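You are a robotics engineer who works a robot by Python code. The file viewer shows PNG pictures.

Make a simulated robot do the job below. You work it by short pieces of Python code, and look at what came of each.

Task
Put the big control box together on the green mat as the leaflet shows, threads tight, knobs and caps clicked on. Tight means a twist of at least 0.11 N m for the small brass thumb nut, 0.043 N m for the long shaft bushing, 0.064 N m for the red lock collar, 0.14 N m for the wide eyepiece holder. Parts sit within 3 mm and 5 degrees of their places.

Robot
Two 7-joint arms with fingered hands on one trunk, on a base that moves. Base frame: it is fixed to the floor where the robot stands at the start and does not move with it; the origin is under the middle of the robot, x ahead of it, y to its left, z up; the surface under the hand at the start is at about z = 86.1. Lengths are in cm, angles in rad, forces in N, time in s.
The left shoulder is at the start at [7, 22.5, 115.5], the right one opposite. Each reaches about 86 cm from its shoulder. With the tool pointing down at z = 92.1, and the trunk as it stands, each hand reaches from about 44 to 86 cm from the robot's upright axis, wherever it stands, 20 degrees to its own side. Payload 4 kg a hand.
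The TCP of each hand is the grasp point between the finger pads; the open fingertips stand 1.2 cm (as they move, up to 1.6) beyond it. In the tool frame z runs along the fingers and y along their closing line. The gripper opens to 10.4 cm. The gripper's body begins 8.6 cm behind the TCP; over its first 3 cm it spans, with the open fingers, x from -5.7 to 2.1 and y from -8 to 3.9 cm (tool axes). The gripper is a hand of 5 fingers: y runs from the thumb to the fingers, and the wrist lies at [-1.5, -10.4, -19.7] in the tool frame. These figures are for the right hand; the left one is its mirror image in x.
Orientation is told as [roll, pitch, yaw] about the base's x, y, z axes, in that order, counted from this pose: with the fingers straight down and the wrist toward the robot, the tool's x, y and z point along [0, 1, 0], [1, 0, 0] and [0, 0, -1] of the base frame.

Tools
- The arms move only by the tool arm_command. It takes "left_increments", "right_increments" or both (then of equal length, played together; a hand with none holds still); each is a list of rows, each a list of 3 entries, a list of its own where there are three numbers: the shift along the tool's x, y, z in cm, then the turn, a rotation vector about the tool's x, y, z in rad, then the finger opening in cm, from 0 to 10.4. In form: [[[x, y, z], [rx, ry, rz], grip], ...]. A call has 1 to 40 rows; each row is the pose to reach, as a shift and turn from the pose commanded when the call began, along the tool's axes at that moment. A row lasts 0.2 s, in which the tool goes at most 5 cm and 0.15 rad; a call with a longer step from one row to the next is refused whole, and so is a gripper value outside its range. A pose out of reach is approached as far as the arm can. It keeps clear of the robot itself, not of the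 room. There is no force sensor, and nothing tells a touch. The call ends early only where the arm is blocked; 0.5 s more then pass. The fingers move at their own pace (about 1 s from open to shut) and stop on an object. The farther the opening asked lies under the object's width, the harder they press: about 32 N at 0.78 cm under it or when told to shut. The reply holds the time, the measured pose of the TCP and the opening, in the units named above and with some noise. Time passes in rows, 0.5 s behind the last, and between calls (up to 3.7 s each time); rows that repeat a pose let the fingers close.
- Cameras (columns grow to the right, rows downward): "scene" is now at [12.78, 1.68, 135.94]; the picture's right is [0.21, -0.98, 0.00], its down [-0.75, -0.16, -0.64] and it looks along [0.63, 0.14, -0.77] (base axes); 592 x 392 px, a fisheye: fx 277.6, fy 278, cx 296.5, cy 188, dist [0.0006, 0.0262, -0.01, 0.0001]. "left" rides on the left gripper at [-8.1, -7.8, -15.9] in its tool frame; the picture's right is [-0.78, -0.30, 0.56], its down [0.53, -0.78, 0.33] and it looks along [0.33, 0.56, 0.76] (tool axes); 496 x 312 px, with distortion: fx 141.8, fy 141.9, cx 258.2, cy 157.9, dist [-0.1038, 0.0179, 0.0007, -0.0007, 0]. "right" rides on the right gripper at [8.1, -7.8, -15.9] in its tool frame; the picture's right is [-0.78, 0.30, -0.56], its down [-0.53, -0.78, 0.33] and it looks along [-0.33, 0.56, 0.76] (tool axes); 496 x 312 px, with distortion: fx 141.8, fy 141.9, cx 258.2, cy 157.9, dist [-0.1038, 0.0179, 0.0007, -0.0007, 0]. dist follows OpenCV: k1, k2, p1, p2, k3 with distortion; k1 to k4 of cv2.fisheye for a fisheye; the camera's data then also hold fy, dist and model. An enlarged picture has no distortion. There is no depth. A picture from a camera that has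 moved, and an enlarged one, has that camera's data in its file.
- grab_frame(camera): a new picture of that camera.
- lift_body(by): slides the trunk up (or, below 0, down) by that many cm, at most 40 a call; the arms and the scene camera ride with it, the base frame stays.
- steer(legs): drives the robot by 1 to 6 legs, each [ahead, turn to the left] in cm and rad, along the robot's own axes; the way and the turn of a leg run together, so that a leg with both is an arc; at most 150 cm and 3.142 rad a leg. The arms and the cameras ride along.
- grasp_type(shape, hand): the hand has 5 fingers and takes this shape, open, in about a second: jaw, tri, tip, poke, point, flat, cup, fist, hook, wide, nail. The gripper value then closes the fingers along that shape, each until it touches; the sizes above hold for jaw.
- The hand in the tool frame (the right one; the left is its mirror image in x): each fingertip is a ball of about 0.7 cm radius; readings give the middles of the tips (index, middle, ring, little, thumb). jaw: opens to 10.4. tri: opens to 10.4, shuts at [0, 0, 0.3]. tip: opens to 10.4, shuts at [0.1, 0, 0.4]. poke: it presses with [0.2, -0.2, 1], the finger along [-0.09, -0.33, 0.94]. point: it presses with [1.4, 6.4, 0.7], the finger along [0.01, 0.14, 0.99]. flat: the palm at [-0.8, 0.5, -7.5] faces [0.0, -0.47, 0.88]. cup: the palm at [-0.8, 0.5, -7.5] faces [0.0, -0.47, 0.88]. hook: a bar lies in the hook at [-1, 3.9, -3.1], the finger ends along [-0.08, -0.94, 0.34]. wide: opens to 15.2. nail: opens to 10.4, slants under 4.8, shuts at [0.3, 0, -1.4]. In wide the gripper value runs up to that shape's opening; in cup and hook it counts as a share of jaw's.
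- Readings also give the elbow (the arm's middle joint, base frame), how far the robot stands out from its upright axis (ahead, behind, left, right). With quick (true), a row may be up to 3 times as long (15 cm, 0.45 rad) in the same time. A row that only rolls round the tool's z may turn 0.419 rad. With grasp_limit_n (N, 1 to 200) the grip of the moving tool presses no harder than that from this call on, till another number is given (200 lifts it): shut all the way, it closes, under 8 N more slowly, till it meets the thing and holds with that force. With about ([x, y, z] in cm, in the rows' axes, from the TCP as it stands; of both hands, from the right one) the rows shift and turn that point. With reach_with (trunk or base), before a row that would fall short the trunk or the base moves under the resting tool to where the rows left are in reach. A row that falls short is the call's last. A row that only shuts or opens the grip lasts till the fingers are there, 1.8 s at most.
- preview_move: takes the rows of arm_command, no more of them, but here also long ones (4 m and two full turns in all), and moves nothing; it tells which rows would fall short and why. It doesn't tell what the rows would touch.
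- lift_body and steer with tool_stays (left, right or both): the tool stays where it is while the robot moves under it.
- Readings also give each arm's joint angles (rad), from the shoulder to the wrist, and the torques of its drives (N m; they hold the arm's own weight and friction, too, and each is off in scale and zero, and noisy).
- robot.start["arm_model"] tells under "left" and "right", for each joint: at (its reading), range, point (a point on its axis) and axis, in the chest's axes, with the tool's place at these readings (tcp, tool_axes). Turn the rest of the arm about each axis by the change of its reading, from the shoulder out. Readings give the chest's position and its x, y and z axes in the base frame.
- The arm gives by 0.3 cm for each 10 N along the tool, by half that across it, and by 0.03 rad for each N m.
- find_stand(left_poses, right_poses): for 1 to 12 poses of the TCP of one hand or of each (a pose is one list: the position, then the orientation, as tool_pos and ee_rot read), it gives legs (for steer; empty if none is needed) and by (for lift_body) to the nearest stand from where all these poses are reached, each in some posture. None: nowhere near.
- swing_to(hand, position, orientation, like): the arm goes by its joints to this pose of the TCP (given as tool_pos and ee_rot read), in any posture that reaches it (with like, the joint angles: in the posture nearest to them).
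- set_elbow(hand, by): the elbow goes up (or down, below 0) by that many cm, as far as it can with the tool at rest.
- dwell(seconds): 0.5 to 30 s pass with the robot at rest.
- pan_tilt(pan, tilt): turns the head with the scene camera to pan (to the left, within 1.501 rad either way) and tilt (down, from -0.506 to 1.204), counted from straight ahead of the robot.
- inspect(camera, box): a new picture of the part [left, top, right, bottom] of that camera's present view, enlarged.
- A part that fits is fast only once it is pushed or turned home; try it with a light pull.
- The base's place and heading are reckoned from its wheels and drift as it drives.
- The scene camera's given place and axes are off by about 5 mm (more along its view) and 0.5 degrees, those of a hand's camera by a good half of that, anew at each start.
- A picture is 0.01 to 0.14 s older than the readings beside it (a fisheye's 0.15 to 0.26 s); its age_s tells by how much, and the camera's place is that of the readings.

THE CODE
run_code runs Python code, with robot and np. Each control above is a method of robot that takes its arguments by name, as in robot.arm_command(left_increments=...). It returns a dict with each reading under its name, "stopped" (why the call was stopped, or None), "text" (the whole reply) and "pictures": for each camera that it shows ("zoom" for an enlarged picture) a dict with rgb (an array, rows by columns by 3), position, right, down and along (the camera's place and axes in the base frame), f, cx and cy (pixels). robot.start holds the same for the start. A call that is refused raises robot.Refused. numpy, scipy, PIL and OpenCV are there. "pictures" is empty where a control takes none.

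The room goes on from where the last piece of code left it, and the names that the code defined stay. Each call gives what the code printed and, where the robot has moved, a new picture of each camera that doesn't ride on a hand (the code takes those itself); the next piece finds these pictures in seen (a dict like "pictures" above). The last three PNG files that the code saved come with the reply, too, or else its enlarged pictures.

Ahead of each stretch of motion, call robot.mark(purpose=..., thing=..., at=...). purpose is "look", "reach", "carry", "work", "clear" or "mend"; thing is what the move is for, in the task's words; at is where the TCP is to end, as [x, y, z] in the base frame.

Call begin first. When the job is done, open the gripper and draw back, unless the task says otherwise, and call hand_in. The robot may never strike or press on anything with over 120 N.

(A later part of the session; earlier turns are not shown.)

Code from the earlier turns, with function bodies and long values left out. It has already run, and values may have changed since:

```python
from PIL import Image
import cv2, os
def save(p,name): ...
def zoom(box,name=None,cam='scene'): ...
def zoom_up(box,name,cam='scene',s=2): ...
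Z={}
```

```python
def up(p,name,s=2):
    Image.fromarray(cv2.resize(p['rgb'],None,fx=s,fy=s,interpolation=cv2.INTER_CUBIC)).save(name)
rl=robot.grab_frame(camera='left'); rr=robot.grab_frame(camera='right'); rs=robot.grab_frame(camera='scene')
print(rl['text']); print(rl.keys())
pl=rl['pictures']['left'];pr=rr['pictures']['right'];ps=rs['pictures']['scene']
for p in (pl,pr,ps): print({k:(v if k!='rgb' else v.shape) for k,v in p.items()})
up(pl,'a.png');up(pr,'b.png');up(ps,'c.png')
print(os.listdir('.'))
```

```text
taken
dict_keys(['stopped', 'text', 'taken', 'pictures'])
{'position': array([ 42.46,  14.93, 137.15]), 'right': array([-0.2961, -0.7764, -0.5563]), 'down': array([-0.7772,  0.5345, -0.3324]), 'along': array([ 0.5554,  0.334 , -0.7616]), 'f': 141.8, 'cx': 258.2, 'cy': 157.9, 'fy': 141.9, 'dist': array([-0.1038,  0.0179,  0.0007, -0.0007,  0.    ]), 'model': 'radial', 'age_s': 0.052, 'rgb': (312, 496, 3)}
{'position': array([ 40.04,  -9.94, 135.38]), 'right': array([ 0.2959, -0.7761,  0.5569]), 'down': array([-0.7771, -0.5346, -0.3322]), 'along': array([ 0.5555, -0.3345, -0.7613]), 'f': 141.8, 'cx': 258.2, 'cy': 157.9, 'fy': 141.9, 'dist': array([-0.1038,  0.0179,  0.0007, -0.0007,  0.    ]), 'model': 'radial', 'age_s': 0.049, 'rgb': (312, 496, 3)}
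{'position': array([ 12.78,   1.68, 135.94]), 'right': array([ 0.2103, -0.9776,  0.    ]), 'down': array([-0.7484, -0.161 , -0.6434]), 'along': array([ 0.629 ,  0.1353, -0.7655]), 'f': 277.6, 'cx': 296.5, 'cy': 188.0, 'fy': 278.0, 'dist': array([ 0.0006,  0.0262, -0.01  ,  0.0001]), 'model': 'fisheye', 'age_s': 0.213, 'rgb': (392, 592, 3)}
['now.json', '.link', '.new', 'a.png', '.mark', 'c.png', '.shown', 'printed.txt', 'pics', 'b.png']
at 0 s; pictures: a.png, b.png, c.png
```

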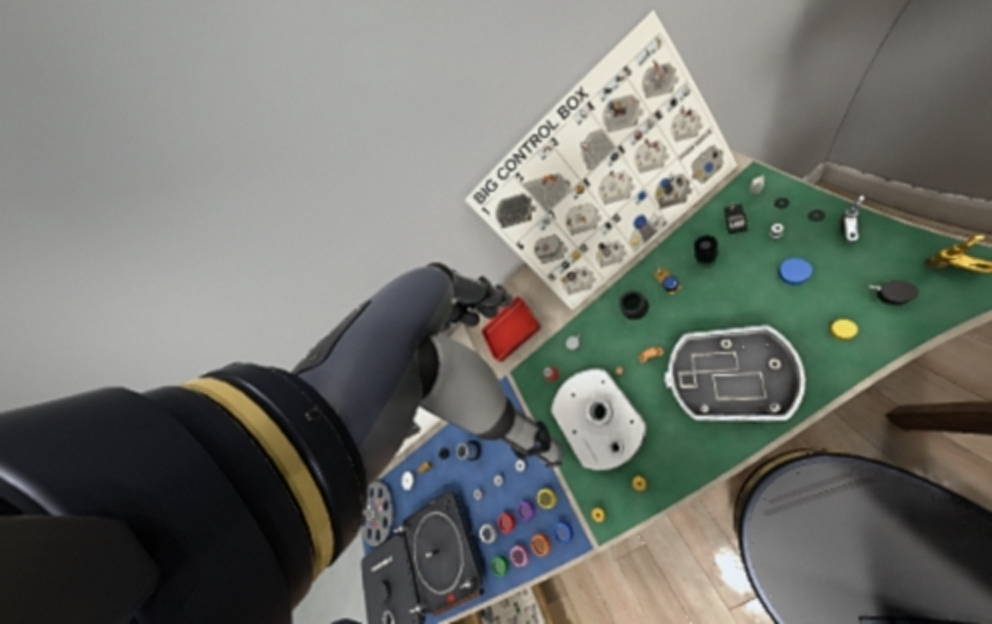

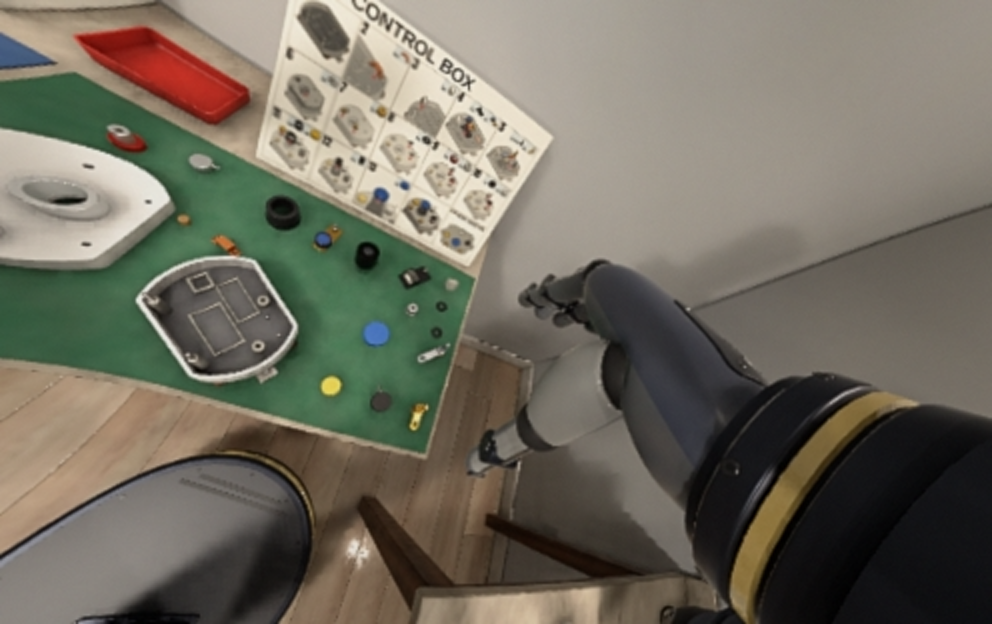

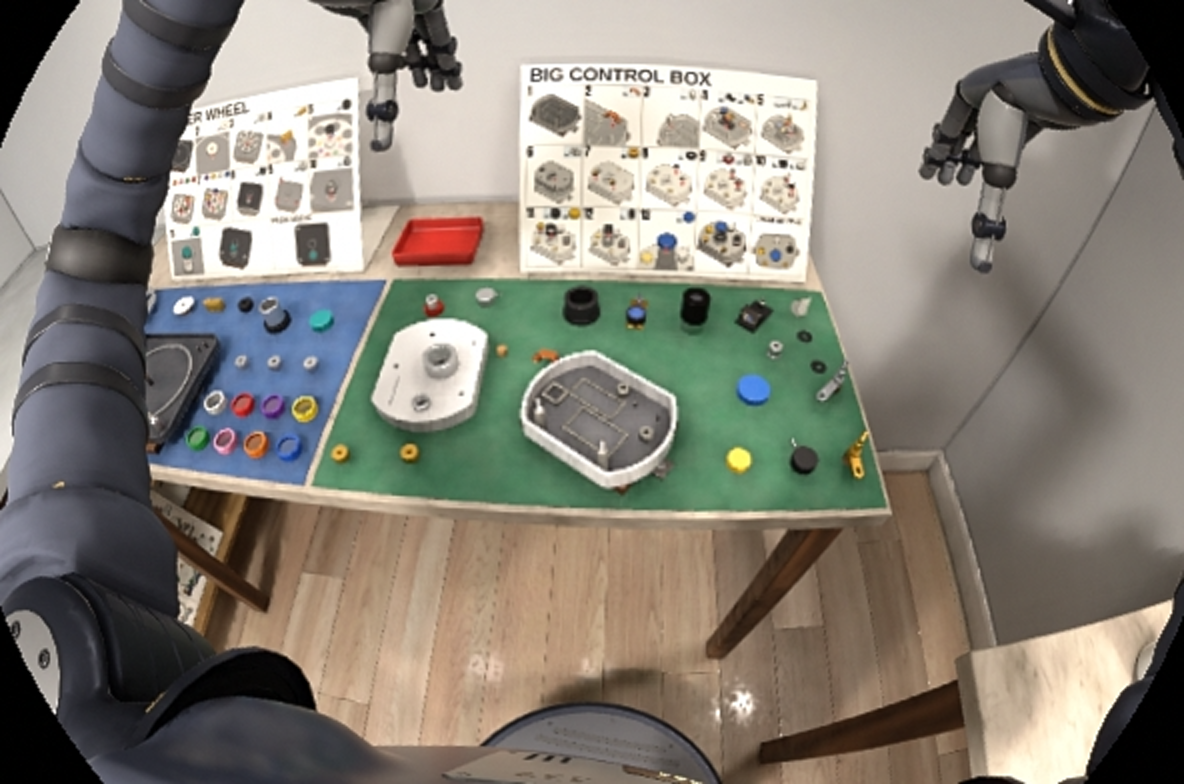

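```python
lib = r'''
import numpy as np, cv2, pickle, os
from PIL import Image, ImageDraw
from scipy.spatial.transform import Rotation as Rot
from scipy.optimize import least_squares
def camR(p): 
    M=np.array([p['right'],p['down'],p['along']],float).T
    U,S,Vt=np.linalg.svd(M); return U@Vt
def proj(p,X):
    X=np.asarray(X,float); sh=X.shape[:-1]
    c=(X.reshape(-1,3)-p['position'])@camR(p)
    x=c[:,0]/c[:,2]; y=c[:,1]/c[:,2]
    m=p.get('model')
    if m=='fisheye':
        r=np.hypot(c[:,0],c[:,1]); th=np.arctan2(r,c[:,2]); k=p['dist']
        td=th*(1+k[0]*th**2+k[1]*th**4+k[2]*th**6+k[3]*th**8)
        x=c[:,0]/np.maximum(r,1e-9)*td; y=c[:,1]/np.maximum(r,1e-9)*td
    elif m=='radial':
        k1,k2,p1,p2,k3=p['dist']; r2=x*x+y*y; g=1+k1*r2+k2*r2**2+k3*r2**3
        x,y=x*g+2*p1*x*y+p2*(r2+2*x*x), y*g+p1*(r2+2*y*y)+2*p2*x*y
    return np.stack([p['f']*x+p['cx'],p.get('fy',p['f'])*y+p['cy']],-1).reshape(sh+(2,))
def ray(p,uv):
    uv=np.asarray(uv,float)
    assert p.get('model') is None
    d=np.stack([(uv[...,0]-p['cx'])/p['f'],(uv[...,1]-p['cy'])/p['f'],np.ones(uv.shape[:-1])],-1)@camR(p).T
    return d/np.linalg.norm(d,axis=-1,keepdims=True)
def onz(p,uv,z):
    d=ray(p,uv); t=(z-p['position'][2])/d[...,2]
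    return p['position']+d*t[...,None]
def tri(obs):
    A=np.zeros((3,3));b=np.zeros(3);L=[]
    for p,uv in obs:
        d=ray(p,uv);M=np.eye(3)-np.outer(d,d);A+=M;b+=M@p['position'];L.append((M,p['position']))
    X=np.linalg.solve(A,b)
    return X,[round(float(np.linalg.norm(M@(X-o))),3) for M,o in L]
def ortho(p,c,z,half,n=600):
    # top view: up = +x, left = +y
    s=2*half/n; i=(np.arange(n)-(n-1)/2)*s
    X=np.stack([c[0]-i[:,None]+0*i[None,:],c[1]-i[None,:]+0*i[:,None],np.full((n,n),z)],-1)
    uv=proj(p,X).astype(np.float32)
    return cv2.remap(p['rgb'],uv[...,0],uv[...,1],cv2.INTER_CUBIC)
'''
open('lib.py','w').write(lib); exec(lib)
full={'scene':ps,'left':pl,'right':pr}
Z['all']=zoom([160,120,450,260])
im=ortho(Z['all'],(50,8),86.1,40,1200)
for x in range(10,91,5):
    r=int((50-x)*15+599.5); cv2.line(im,(0,r),(1199,r),(255,255,255),1); cv2.putText(im,str(x),(2,r-2),0,0.5,(255,255,0),1)
for y in range(-30,49,5):
    c=int((8-y)*15+599.5); cv2.line(im,(c,0),(c,1199),(255,255,255),1); cv2.putText(im,str(y),(c+2,14),0,0.5,(255,255,0),1)
Image.fromarray(im).save('a.png')
print({k:(v if k!='rgb' else v.shape) for k,v in Z['base'].items()})
```

```text
{'position': array([ 12.78,   1.68, 135.94]), 'right': array([ 0.2103, -0.9776,  0.    ]), 'down': array([-0.7484, -0.161 , -0.6434]), 'along': array([ 0.629 ,  0.1353, -0.7655]), 'f': 1774.6, 'cx': 272.2, 'cy': 149.8, 'age_s': 0.213, 'rgb': (592, 592, 3)}
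at 0 s; pictures: a.png
```

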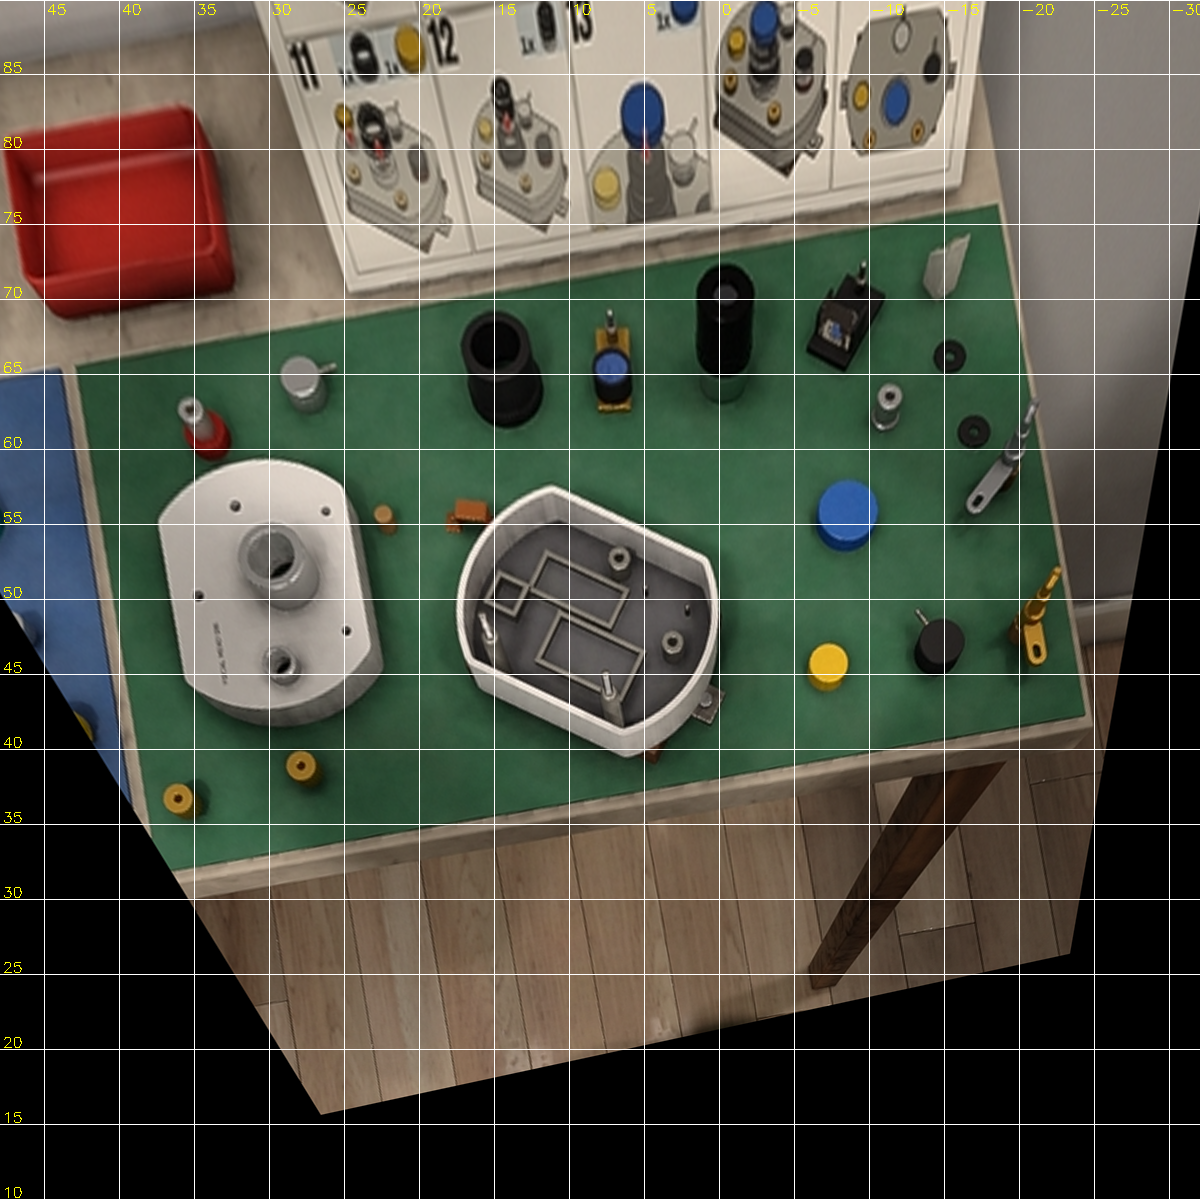

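```python
lib2=r'''
def grab(cam):
    return robot.grab_frame(camera=cam)['pictures'][cam]
def look(cam,X,w=None,full=None):
    """enlarged picture around point X; w = box width in px"""
    f=full or grab(cam)
    u,v=proj(f,X); H,W=f['rgb'].shape[:2]
    w=w or (90 if cam=='scene' else 70)
    box=[max(0,u-w/2),max(0,v-w/2),min(W,u+w/2),min(H,v+w/2)]
    p=robot.inspect(camera=cam,box=[int(round(b)) for b in box])['pictures']['zoom']
    p['cam']=cam
    return p
def show(p,name,s=2,pts=None,crop=None,grid=True,gain=1.0):
    im=p['rgb'] if isinstance(p,dict) else p
    if gain!=1.0: im=(255*(im/255.)**(1/gain)).astype(np.uint8)
    x0=y0=0
    if crop is not None:
        x0,y0,x1,y1=[int(c) for c in crop]; x0=max(x0,0);y0=max(y0,0); im=im[y0:y1,x0:x1]
    im=cv2.resize(im,None,fx=s,fy=s,interpolation=cv2.INTER_CUBIC)
    if pts is not None:
        for X in pts:
            uv=proj(p,X); q=(uv-[x0,y0]+0.5)*s-0.5
            if np.all(np.abs(q)<1e4): cv2.drawMarker(im,(int(round(q[0])),int(round(q[1]))),(255,0,255),cv2.MARKER_CROSS,9,1)
    if name: Image.fromarray(im).save(name)
    return im
def px(u,v,s=2): return np.array([(u+0.5)/s-0.5,(v+0.5)/s-0.5])
'''
open('lib2.py','w').write(lib2); exec(lib2)
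Z['Lbase']=look('left',[47,8.5,89],80); Z['Rbase']=look('right',[47,8.5,89],90)
show(Z['Lbase'],'a.png');show(Z['Rbase'],'b.png')
for k in ('Lbase','Rbase'): print({k:(v if k!='rgb' else v.shape) for k,v in Z[k].items()})
```

```text
{'position': array([ 42.46,  14.93, 137.15]), 'right': array([-0.2961, -0.7764, -0.5563]), 'down': array([-0.7772,  0.5345, -0.3324]), 'along': array([ 0.5554,  0.334 , -0.7616]), 'f': 482.5, 'cx': -163.4, 'cy': 30.7, 'age_s': 0.052, 'rgb': (312, 496, 3), 'cam': 'left'}
{'position': array([ 40.04,  -9.94, 135.38]), 'right': array([ 0.2959, -0.7761,  0.5569]), 'down': array([-0.7771, -0.5346, -0.3322]), 'along': array([ 0.5555, -0.3345, -0.7613]), 'f': 419.1, 'cx': 736.4, 'cy': 152.8, 'age_s': 0.049, 'rgb': (312, 496, 3), 'cam': 'right'}
at 0 s; pictures: a.png, b.png
```

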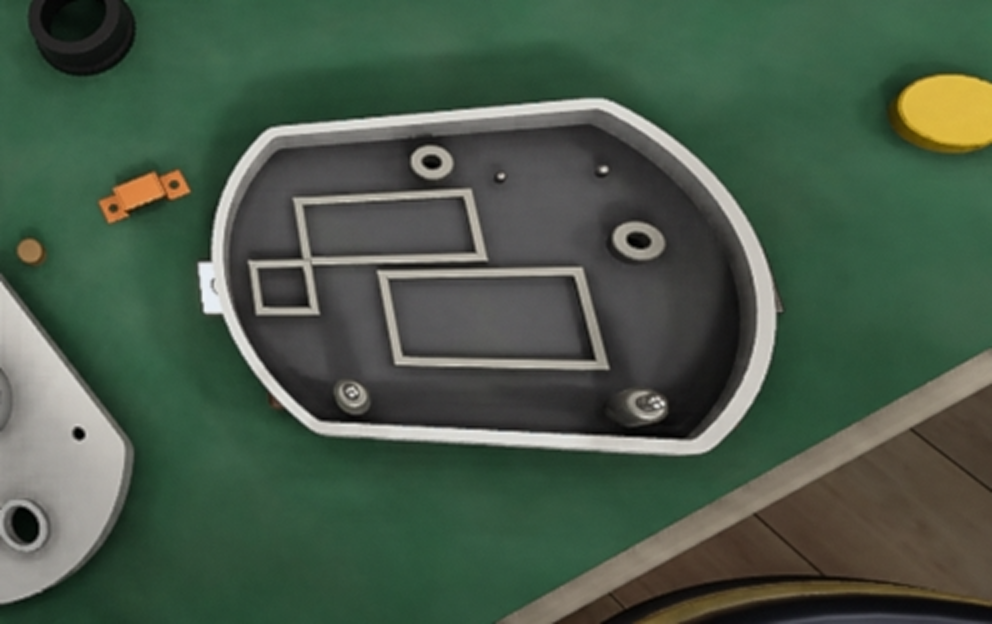

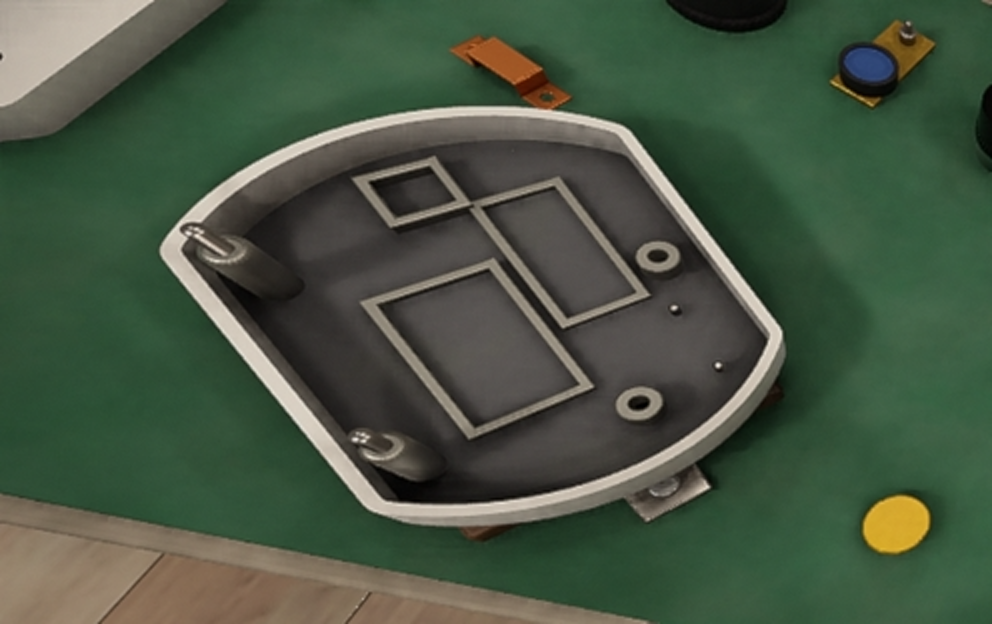

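```python
S=Z['base'];L=Z['Lbase'];R=Z['Rbase']
F={'bossY':((741,373),(431,161),(658,256)),
'bossG':((888,660),(638,240),(639,402)),
'pin1':((819,472),(501,176),(675,308)),
'pin2':((966,559),(603,169),(718,365)),
'wideFL':((344,628),(394,364),(360,301)),
'wideBL':((480,486),(377,270),(497,259)),
'wideBR':((780,672),(582,267),(594,387)),
'wideFR':((646,822),(609,368),(470,438)),
'narBL':((483,308),(293,198),(559,177)),
'narBR':((759,473),(471,189),(650,294)),
'narFR':((661,577),(487,260),(563,328)),
'sqBL':((297,335),(249,261),(436,157)),
'sqFL':((213,417),(256,314),(353,177)),
'sqFR':((313,478),(319,313),(393,226)),
'brkL':((189,181),(113,208),(471,49)),
}
for k,(a,b,c) in F.items():
    X,e=tri([(S,px(*a)),(L,px(*b)),(R,px(*c))]); X2,e2=tri([(L,px(*b)),(R,px(*c))])
    print(k,X.round(2),e,X2.round(2),e2)
```

```text
bossY [51.76  6.47 87.92] [0.337, 0.523, 0.325] [51.66  6.37 89.11] [0.281, 0.281]
bossG [46.22  3.02 87.97] [0.28, 0.496, 0.277] [46.23  2.97 88.97] [0.288, 0.288]
pin1 [50.26  4.8  87.37] [0.287, 0.477, 0.271] [50.19  4.72 88.4 ] [0.263, 0.263]
pin2 [48.93  2.05 87.39] [0.281, 0.498, 0.269] [48.9   2.01 88.37] [0.291, 0.291]
wideFL [45.58 12.17 87.15] [0.33, 0.525, 0.404] [45.61 11.98 88.39] [0.322, 0.322]
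wideBL [49.   10.54 87.08] [0.32, 0.518, 0.34] [48.95 10.35 88.27] [0.292, 0.292]
wideBR [46.17  4.79 87.15] [0.267, 0.499, 0.306] [46.18  4.72 88.15] [0.309, 0.309]
wideFR [42.81  6.39 87.23] [0.264, 0.52, 0.327] [42.89  6.29 88.24] [0.333, 0.333]
narBL [53.03 11.45 87.05] [0.387, 0.528, 0.395] [52.87 11.24 88.44] [0.27, 0.27]
narBR [50.34  5.88 87.04] [0.337, 0.492, 0.326] [50.27  5.8  88.27] [0.244, 0.244]
narFR [47.69  7.12 87.12] [0.287, 0.495, 0.324] [47.68  7.02 88.2 ] [0.296, 0.296]
sqBL [51.39 14.46 87.45] [0.381, 0.524, 0.403] [51.27 14.18 88.85] [0.27, 0.27]
sqFL [49.33 15.47 87.42] [0.4, 0.529, 0.44] [49.26 15.16 88.88] [0.276, 0.276]
sqFR [48.36 13.38 87.44] [0.369, 0.531, 0.404] [48.32 13.13 88.8 ] [0.285, 0.285]
brkL [56.81 18.28 84.97] [0.513, 0.587, 0.534] [56.48 17.86 86.79] [0.292, 0.292]
at 0 s; pictures: none, as the robot has not moved
```

```python
lib3=r'''
AM=robot.start['arm_model']
R0=np.array([[0,1,0],[1,0,0],[0,0,-1]],float).T
def rpy2R(e): return Rot.from_euler('xyz',e).as_matrix()@R0
def R2rpy(R): return Rot.from_matrix(R@R0.T).as_euler('xyz')
def Ryaw(y,pitch=0,roll=0): return rpy2R([roll,pitch,y])
def fk(h,q,allj=False):
    m=AM[h]; R=np.eye(3); t=np.zeros(3); P=[]
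    for i in range(7):
        a=np.array(m['axis'][i],float); a/=np.linalg.norm(a); p=np.array(m['point'][i],float)
        P.append(R@p+t)
        Ri=Rot.from_rotvec(a*(q[i]-m['at'][i])).as_matrix()
        t=t+R@(p-Ri@p); R=R@Ri
    pos=R@np.array(m['tcp'])+t; Rt=R@np.array(m['tool_axes']).T
    return (pos,Rt,np.array(P)) if allj else (pos,Rt)
def ik(h,pos,R,q0,chest,w=0.02):
    lo,hi=np.array(AM[h]['range']).T
    def f(q):
        p,Rt=fk(h,q)
        return np.r_[p+chest-pos,30*Rot.from_matrix(Rt@R.T).as_rotvec(),w*(q-q0)]
    s=least_squares(f,np.clip(q0,lo+1e-4,hi-1e-4),bounds=(lo,hi),max_nfev=60)
    return s.x,np.linalg.norm(s.fun[:6])
'''
open('lib3.py','w').write(lib3); exec(lib3)
st=robot.start
import time;t0=time.time()
for h in ('right','left'):
  for chest in ([0,0,115.5],[-10,0,115.5],[0,0,105],[-10,0,105],[0,0,125]):
    out=[]
    q00,e=ik(h,np.array([47,8.5,93]),Ryaw(0),np.array(AM[h]['at']),np.array(chest))
    for sg in (-1,1):
        q=q00;last=None
        for y in np.arange(0,3.3,0.2):
            q,e=ik(h,np.array([47,8.5,93]),Ryaw(sg*y),q,np.array(chest))
            if e<0.1: last=round(sg*y,1)
            elif last is not None: break
        out.append(last)
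    print(h,chest,out,q00.round(2))
print(time.time()-t0)
```

```text
right [0, 0, 115.5] [np.float64(-3.2), np.float64(1.2)] [ 1.4   0.1  -1.5   1.84 -2.37  1.75 -1.5 ]
right [-10, 0, 115.5] [np.float64(-1.2), np.float64(1.0)] [ 1.39  0.08 -1.44  1.51 -2.39  1.55 -1.76]
right [0, 0, 105] [np.float64(-1.8), np.float64(1.2)] [ 1.6   0.08 -1.35  1.82 -2.15  1.84 -1.55]
right [-10, 0, 105] [np.float64(-1.2), np.float64(1.0)] [ 1.59  0.06 -1.36  1.48 -2.21  1.65 -1.82]
right [0, 0, 125] [np.float64(-3.2), np.float64(1.2)] [ 1.26  0.1  -1.65  1.77 -2.54  1.61 -1.45]
left [0, 0, 115.5] [np.float64(-3.2), np.float64(2.0)] [ 1.12  0.6  -1.19  2.21  0.67 -1.78  1.33]
left [-10, 0, 115.5] [np.float64(-3.2), np.float64(2.4)] [ 1.18  0.53 -1.18  1.86  0.69 -1.58  1.14]
left [0, 0, 105] [np.float64(-3.2), np.float64(2.2)] [ 1.36  0.55 -1.07  2.19  0.95 -1.93  1.33]
left [-10, 0, 105] [np.float64(-3.0), np.float64(2.4)] [ 1.38  0.5  -1.09  1.83  0.88 -1.73  1.1 ]
left [0, 0, 125] [np.float64(-3.2), np.float64(1.6)] [ 0.94  0.62 -1.31  2.14  0.44 -1.6   1.35]
38.10756206512451
at 0 s; pictures: none, as the robot has not moved
```

```python
lib4=r'''
def virt(pos,target,f,W,H,up=(0,0,1)):
    a=np.asarray(target,float)-pos; a/=np.linalg.norm(a)
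    r=np.cross(a,up); r/=np.linalg.norm(r); d=np.cross(a,r)
    return dict(position=np.array(pos,float),right=r,down=d,along=a,f=f,cx=(W-1)/2,cy=(H-1)/2,W=W,H=H)
def render(v,tiles):
    W,H=v['W'],v['H']; uv=np.stack(np.meshgrid(np.arange(W),np.arange(H)),-1)
    D=ray(v,uv); acc=np.zeros((H,W,3),np.float32); ws=np.zeros((H,W),np.float32)
    for t in tiles:
        c=D@camR(t); z=np.maximum(c[...,2],1e-3)
        x=(t['f']*c[...,0]/z+t['cx']).astype(np.float32); y=(t['f']*c[...,1]/z+t['cy']).astype(np.float32)
        h,w=t['rgb'].shape[:2]
        wt=np.clip(np.minimum(np.minimum(x-1,w-2-x),np.minimum(y-1,h-2-y)),0,30)*min(t['f'],1700 if h>400 else 860)**4/1e12
        if wt.max()<=0: continue
        acc+=cv2.remap(t['rgb'],x,y,cv2.INTER_CUBIC).astype(np.float32)*wt[...,None]; ws+=wt
    v=dict(v); v['rgb']=np.clip(acc/np.maximum(ws,1e-9)[...,None],0,255).astype(np.uint8); return v
def tiles(cam,x0,y0,x1,y1,w,h,sx,sy):
    T=[]
    for y in np.arange(y0,y1-h+sy,sy):
        for x in np.arange(x0,x1-w+sx,sx):
            try: T.append(robot.inspect(camera=cam,box=[int(x),int(y),int(x+w),int(y+h)])['pictures']['zoom'])
            except robot.Refused as e: print(x,y,e)
    return T
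'''
open('lib4.py','w').write(lib4); exec(lib4)
t0=time.time()
for box in ([350,170,390,195],[350,170,420,214],[350,170,400,200]):
    p=zoom(box,cam='left'); print(p['f'],p['rgb'].shape)
print(time.time()-t0)
```

```text
1414.3 (312, 496, 3)
771.3 (312, 496, 3)
1111.2 (312, 496, 3)
1.5050482749938965
at 0 s; pictures: 023_zoom.png, 024_zoom.png, 025_zoom.png
```

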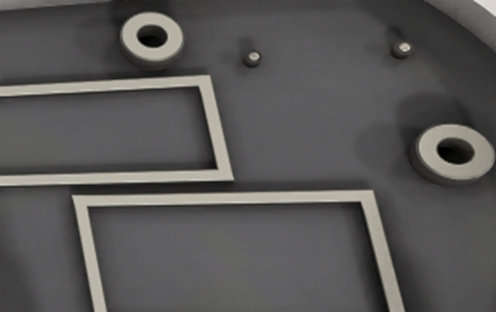

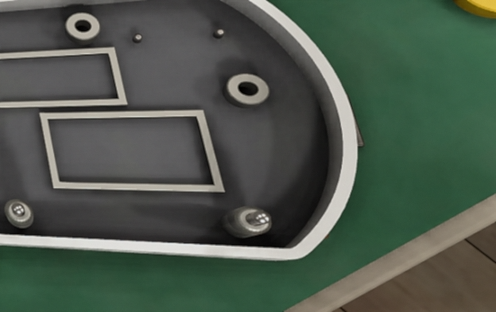

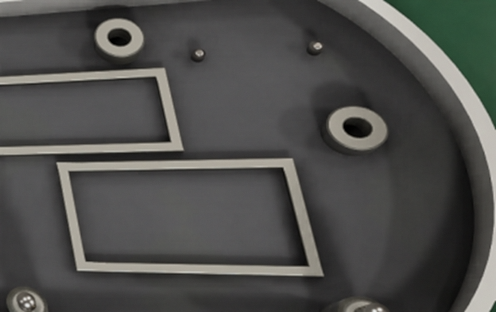

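```python
lib5=r'''
def vlook(cam,X,half=5.0,f=None,full=None,aspect=1.0,up=(0,0,1)):
    """stitched, upright pinhole view centred on X covering +-half cm at X's distance"""
    full=full or grab(cam); X=np.asarray(X,float)
    f=f or (1700 if cam=='scene' else 1000)
    dist=np.linalg.norm(X-full['position']); H=int(2*half*f/dist); W=int(H*aspect)
    a=(X-full['position'])/dist
    if abs(a@np.array(up))>0.985: up=(1,0,0)
    v=virt(full['position'],X,f,W,H,up)
    g=np.stack(np.meshgrid(np.linspace(0,W-1,25),np.linspace(0,H-1,25)),-1).reshape(-1,2)
    P=full['position']+ray(v,g)*30; uv=proj(full,P); h,w=full['rgb'].shape[:2]
    c=(P-full['position'])@camR(full)
    ok=(uv[:,0]>2)&(uv[:,0]<w-3)&(uv[:,1]>2)&(uv[:,1]<h-3)&(c[:,2]>0.3*30)
    todo=ok.copy(); T=[]
    lo=uv[ok].min(0); hi=uv[ok].max(0)
    bw,bh=(88,88) if cam=='scene' else (68,43)
    nx=max(1,int(np.ceil((hi[0]-lo[0])/(bw*0.95)))); ny=max(1,int(np.ceil((hi[1]-lo[1])/(bh*0.95))))
    cs=[(lo[0]+(i+.5)*(hi[0]-lo[0])/nx,lo[1]+(j+.5)*(hi[1]-lo[1])/ny) for j in range(ny) for i in range(nx)]
    n=0
    while todo.any() and n<80:
        n+=1
        if cs:
            cx,cy=cs.pop(0)
            if not (todo&(abs(uv[:,0]-cx)<bw/2)&(abs(uv[:,1]-cy)<bh/2)).any(): continue
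            k=None
        else: k=np.where(todo)[0][0]; cx,cy=uv[k]
        x0=int(np.clip(cx-bw/2,0,w-bw)); y0=int(np.clip(cy-bh/2,0,h-bh))
        try: t=robot.inspect(camera=cam,box=[x0,y0,x0+bw,y0+bh])['pictures']['zoom']
        except robot.Refused as e:
            if k is not None: todo[k]=False
            continue
        T.append(t); q=proj(t,P); th,tw=t['rgb'].shape[:2]
        todo&=~((q[:,0]>3)&(q[:,0]<tw-4)&(q[:,1]>3)&(q[:,1]<th-4))
        if k is not None: todo[k]=False
    v=render(v,T); v['cam']=cam; v['raw']={k:np.array(full[k]) for k in ('position','right','down','along')}; v['nt']=len(T)
    return v
'''
open('lib5.py','w').write(lib5); exec(lib5)
t0=time.time()
V0={}
V0['scene']=vlook('scene',[58,8,88],28,aspect=1.5,f=1700)
V0['left']=vlook('left',[56,8,88],27,aspect=1.5,f=1000,up=(1,0,0))
V0['right']=vlook('right',[56,4,88],27,aspect=1.5,f=1000,up=(1,0,0))
print(time.time()-t0,[(v['nt'],v['rgb'].shape) for v in V0.values()])
show(V0['scene'],'a.png',0.6);show(V0['left'],'b.png',1);show(V0['right'],'c.png',1)
```

```text
45.44507026672363 [(12, (1437, 2155, 3)), (24, (1049, 1573, 3)), (30, (1040, 1560, 3))]
at 0 s; pictures: a.png, b.png, c.png
```

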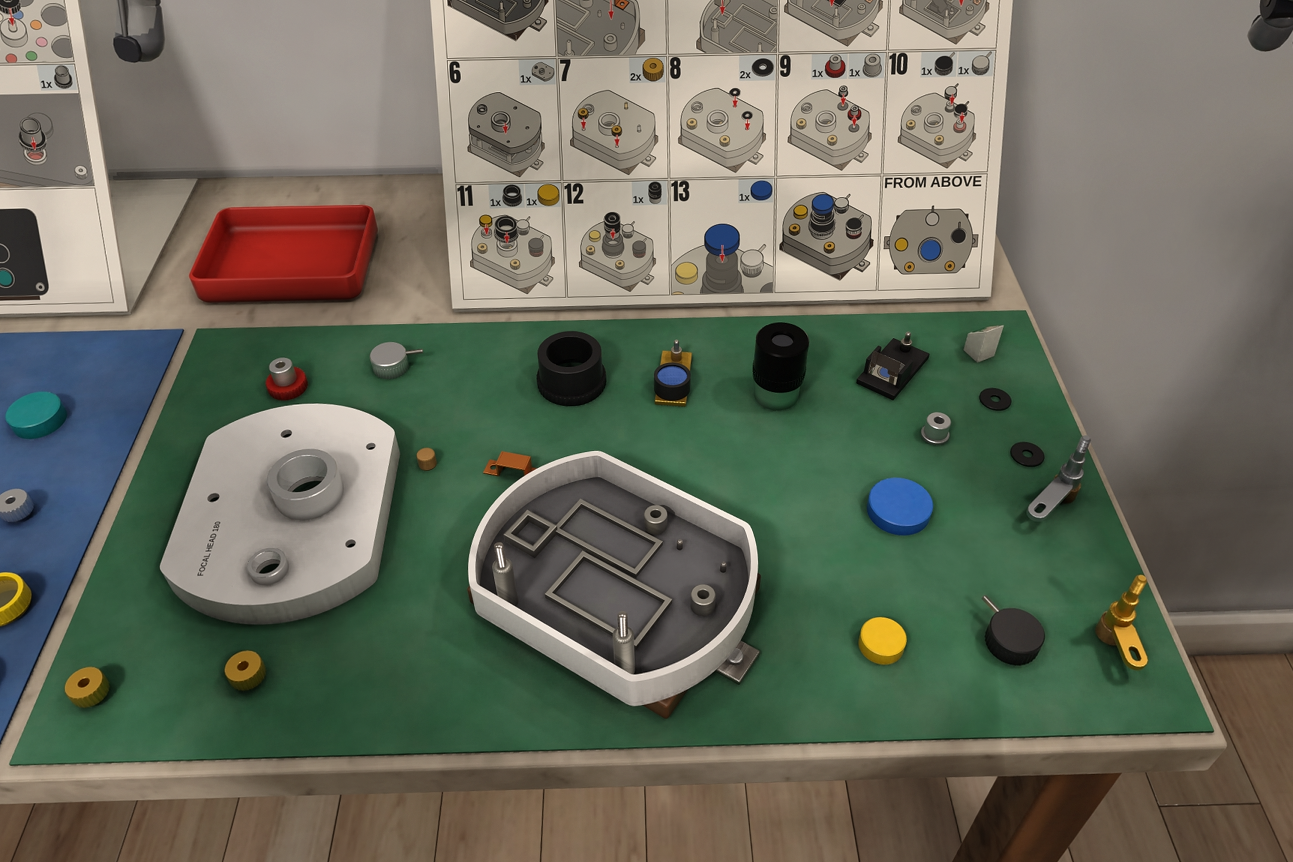

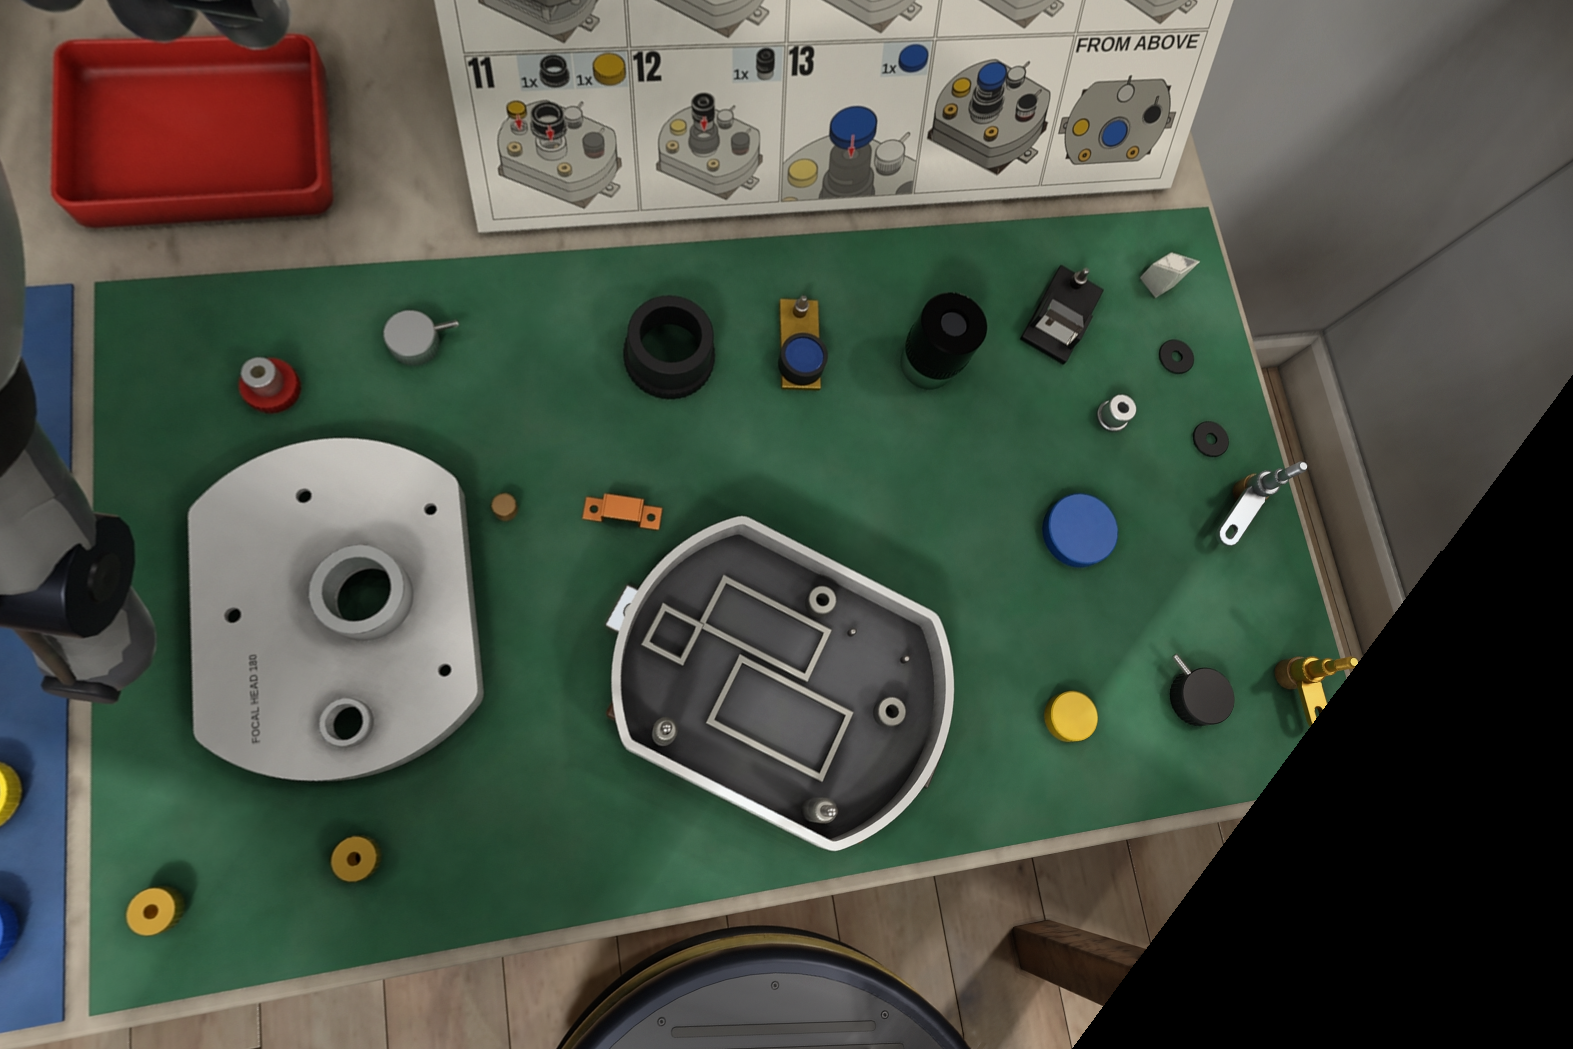

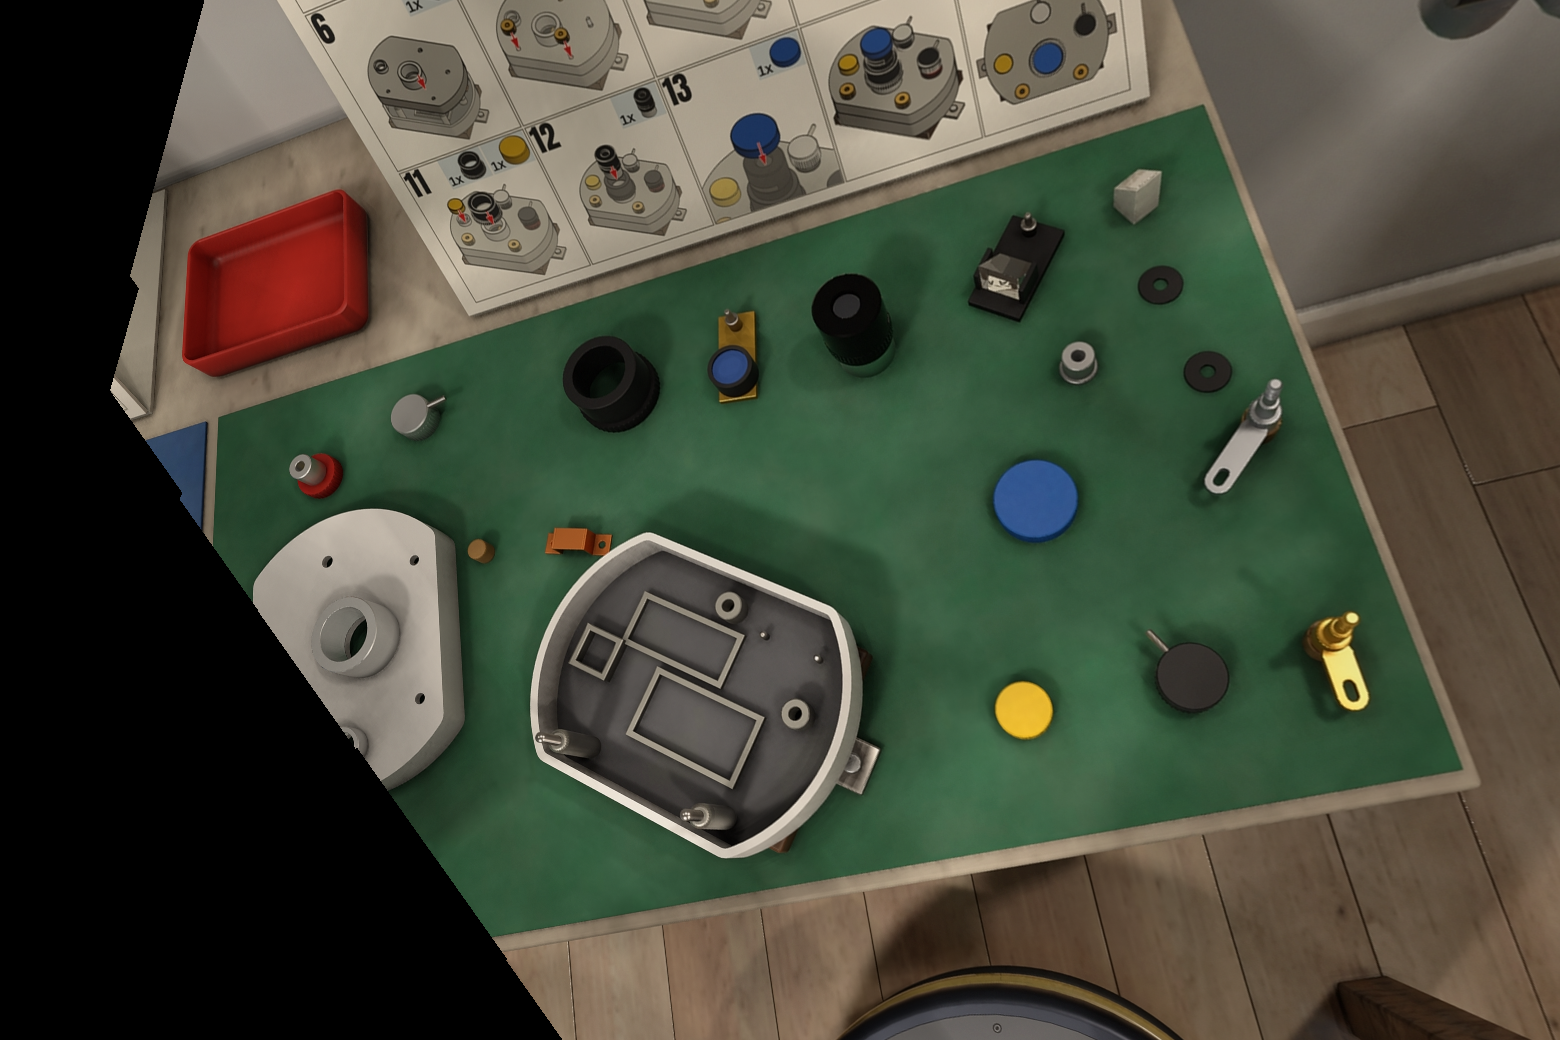

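```python
pickle.dump(V0,open('V0.pkl','wb'))
lib6=r'''
def moved(p,dx):
    """camera with small correction dx = (shift base[3], rotvec base[3])"""
    q=dict(p); Rn=Rot.from_rotvec(dx[3:]).as_matrix()@camR(p)
    q['position']=np.array(p['position'])+dx[:3]; q['right'],q['down'],q['along']=Rn.T; return q
def basis(n):
    n=np.asarray(n,float); n=n/np.linalg.norm(n)
    a=np.array([0,-1.,0]); a=a-n*(a@n); a/=np.linalg.norm(a); return a,np.cross(a,n)
def gray(p):
    if 'g' not in p: p['g']=cv2.cvtColor(p['rgb'],cv2.COLOR_RGB2GRAY).astype(np.float32)
    return p['g']
def patch(p,X,n,half,res):
    a,b=basis(n); k=int(round(half/res)); i=np.arange(-k,k+1)*res
    P=np.asarray(X)+i[None,:,None]*a+i[:,None,None]*b
    uv=proj(p,P).astype(np.float32)
    return cv2.remap(gray(p),uv[...,0],uv[...,1],cv2.INTER_CUBIC)
def match(pref,p,X,n,half=0.5,search=0.4,res=0.025,Xs=None):
    Xs=X if Xs is None else Xs
    T=patch(pref,X,n,half,res); I=patch(p,Xs,n,half+search,res)
    if T.std()<2 or I.std()<1: return None,0
    T=cv2.GaussianBlur(T,(0,0),1.0); I=cv2.GaussianBlur(I,(0,0),1.0)
    c=cv2.matchTemplate(I,T,cv2.TM_CCOEFF_NORMED); j,i=np.unravel_index(c.argmax(),c.shape)
    if min(i,j)<1 or max(i,j)>=c.shape[0]-1: return None,0
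    di=0.5*(c[j,i-1]-c[j,i+1])/(c[j,i-1]-2*c[j,i]+c[j,i+1]); dj=0.5*(c[j-1,i]-c[j+1,i])/(c[j-1,i]-2*c[j,i]+c[j+1,i])
    k=(c.shape[0]-1)/2; a,b=basis(n)
    return proj(p,np.asarray(Xs)+a*(i+di-k)*res+b*(j+dj-k)*res),c.max()
'''
open('lib6.py','w').write(lib6); exec(lib6)
M={'matBL':((197,329),(95,283),(220,417)),'matBR':((1025,311),(1210,208),(1204,106)),'matFR':((1213,731),None,(1462,770)),'matFL':((11,765),(90,1014),None),
'w1':((995,398),(1176,356),(1160,284)),'w2':((1027,453),(1211,438),(1208,371)),'bush':((938,420),(1122,407),(1078,355)),'red':((281,364),(258,371),(301,467)),
'lidG':((286,433),(304,495),(327,561)),'lidR':((371,446),(430,509),(414,560)),'lidL':((350,543),(444,670),(420,698)),'lidY':((213,497),(233,615),None),
'nut1':((83,683),(150,911),None),'nut2':((243,666),(354,858),None)}
cams=['scene','left','right']
OB={}
for k,o in M.items():
    OB[k]={c:(px(*uv,s=0.6) if c=='scene' else np.array(uv,float)) for c,uv in zip(cams,o) if uv is not None}
for k,o in F.items():
    OB[k]={c:proj(V0[c],p['position']+30*ray(p,px(*uv))) for c,p,uv in zip(cams,(S,L,R),o)}
def ba0(OB,sig=1.0,extra=None):
    keys=list(OB)
    def cam(x): return {c:moved(V0[c],x[6*i:6*i+6]) for i,c in enumerate(cams)}
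    def pts(C): return {k:tri([(C[c],uv) for c,uv in OB[k].items()])[0] for k in keys}
    def f(x):
        C=cam(x); P=pts(C); r=[]
        for c in cams:
            ks=[k for k in keys if c in OB[k]]
            r.append(((proj(C[c],np.array([P[k] for k in ks]))-np.array([OB[k][c] for k in ks]))/sig).ravel())
        r.append(x/np.r_[[.5]*3,[.009]*3,[.3]*3,[.006]*3,[.3]*3,[.006]*3])
        z=np.array([P[k][2] for k in ('matBL','matBR','matFR','matFL')]); r.append((z-z.mean())/0.05)
        return np.concatenate(r)
    s=least_squares(f,np.zeros(18),x_scale=np.tile([1,1,1,.02,.02,.02],3),loss='soft_l1',f_scale=2)
    C=cam(s.x); return s,C,pts(C)
s,C0,P0=ba0(OB)
print(s.x.reshape(3,6).round(4),np.sqrt(np.mean(s.fun**2)))
for k in P0: print(k,P0[k].round(2),tri([(C0[c],uv) for c,uv in OB[k].items()])[1])
```

```text
[[ 0.0337 -0.4574  0.79    0.0084 -0.003  -0.0047]
 [-0.2552  0.0646  0.1761 -0.0019  0.0051  0.0012]
 [ 0.2399  0.0863 -0.5182 -0.0008  0.0022 -0.0032]] 0.44858167396636683
matBL [67.77 44.01 85.63] [0.017, 0.038, 0.033]
matBR [ 77.97 -19.43  85.63] [0.048, 0.038, 0.01]
matFR [ 43.01 -25.12  85.63] [0.005, 0.005]
matFL [32.74 38.38 85.61] [0.017, 0.017]
w1 [ 67.55 -16.02  85.78] [0.029, 0.032, 0.014]
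w2 [ 62.38 -17.65  85.79] [0.014, 0.009, 0.019]
bush [ 63.51 -11.57  87.06] [0.009, 0.022, 0.018]
red [62.33 34.46 87.99] [0.041, 0.053, 0.067]
lidG [56.1  31.66 87.79] [0.014, 0.014, 0.016]
lidR [55.67 25.68 87.78] [0.03, 0.026, 0.011]
lidL [47.77 24.35 87.76] [0.013, 0.014, 0.016]
lidY [50.13 34.09 87.83] [0.014, 0.014]
nut1 [37.09 35.98 87.13] [0.012, 0.012]
nut2 [39.24 27.69 87.12] [0.016, 0.016]
bossY [51.5   6.26 88.91] [0.009, 0.024, 0.026]
bossG [46.05  2.87 88.92] [0.013, 0.012, 0.007]
pin1 [50.01  4.61 88.37] [0.028, 0.023, 0.031]
pin2 [48.7   1.91 88.38] [0.008, 0.021, 0.028]
wideFL [45.46 11.9  88.07] [0.015, 0.003, 0.015]
wideBL [48.81 10.28 88.05] [0.039, 0.007, 0.034]
wideBR [46.01  4.62 88.1 ] [0.006, 0.011, 0.015]
wideFR [42.72  6.21 88.14] [0.027, 0.023, 0.006]
narBL [52.76 11.15 88.05] [0.02, 0.009, 0.014]
narBR [50.1   5.68 88.03] [0.031, 0.018, 0.045]
narFR [47.51  6.91 88.08] [0.016, 0.016, 0.013]
sqBL [51.16 14.13 88.43] [0.018, 0.016, 0.019]
sqFL [49.15 15.13 88.37] [0.019, 0.025, 0.04]
sqFR [48.19 13.08 88.38] [0.022, 0.025, 0.028]
brkL [56.47 17.87 86.02] [0.068, 0.041, 0.062]
at 0 s; pictures: none, as the robot has not moved
```

```python
def tips(st,h):
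    R=rpy2R(st[h+'_ee_rot']); return np.array(st[h+'_tool_pos'])+np.array(st[h+'_fingertips'])@R.T
tl=tips(st,'left');tr=tips(st,'right')
a=vlook('left',st['left_tool_pos'],8,up=(0,0,1)); b=vlook('right',st['right_tool_pos'],8)
c=vlook('scene',st['right_tool_pos'],8); d=vlook('scene',st['left_tool_pos'],8)
H0=dict(a=a,b=b,c=c,d=d)
show(moved(a,s.x[6:12]),'a.png',1.2,tl);show(moved(b,s.x[12:]),'b.png',1.2,tr)
i1=show(moved(c,s.x[:6]),None,1.2,tr);i2=show(moved(d,s.x[:6]),None,1.2,tl)
def hcat(ims,name=None):
    H=max(i.shape[0] for i in ims); im=np.hstack([np.pad(i,((0,H-i.shape[0]),(0,4),(0,0))) for i in ims])
    if name: Image.fromarray(im).save(name)
    return im
hcat([i2,i1],'c.png')
```

```text
at 0 s; pictures: a.png, b.png, c.png
```

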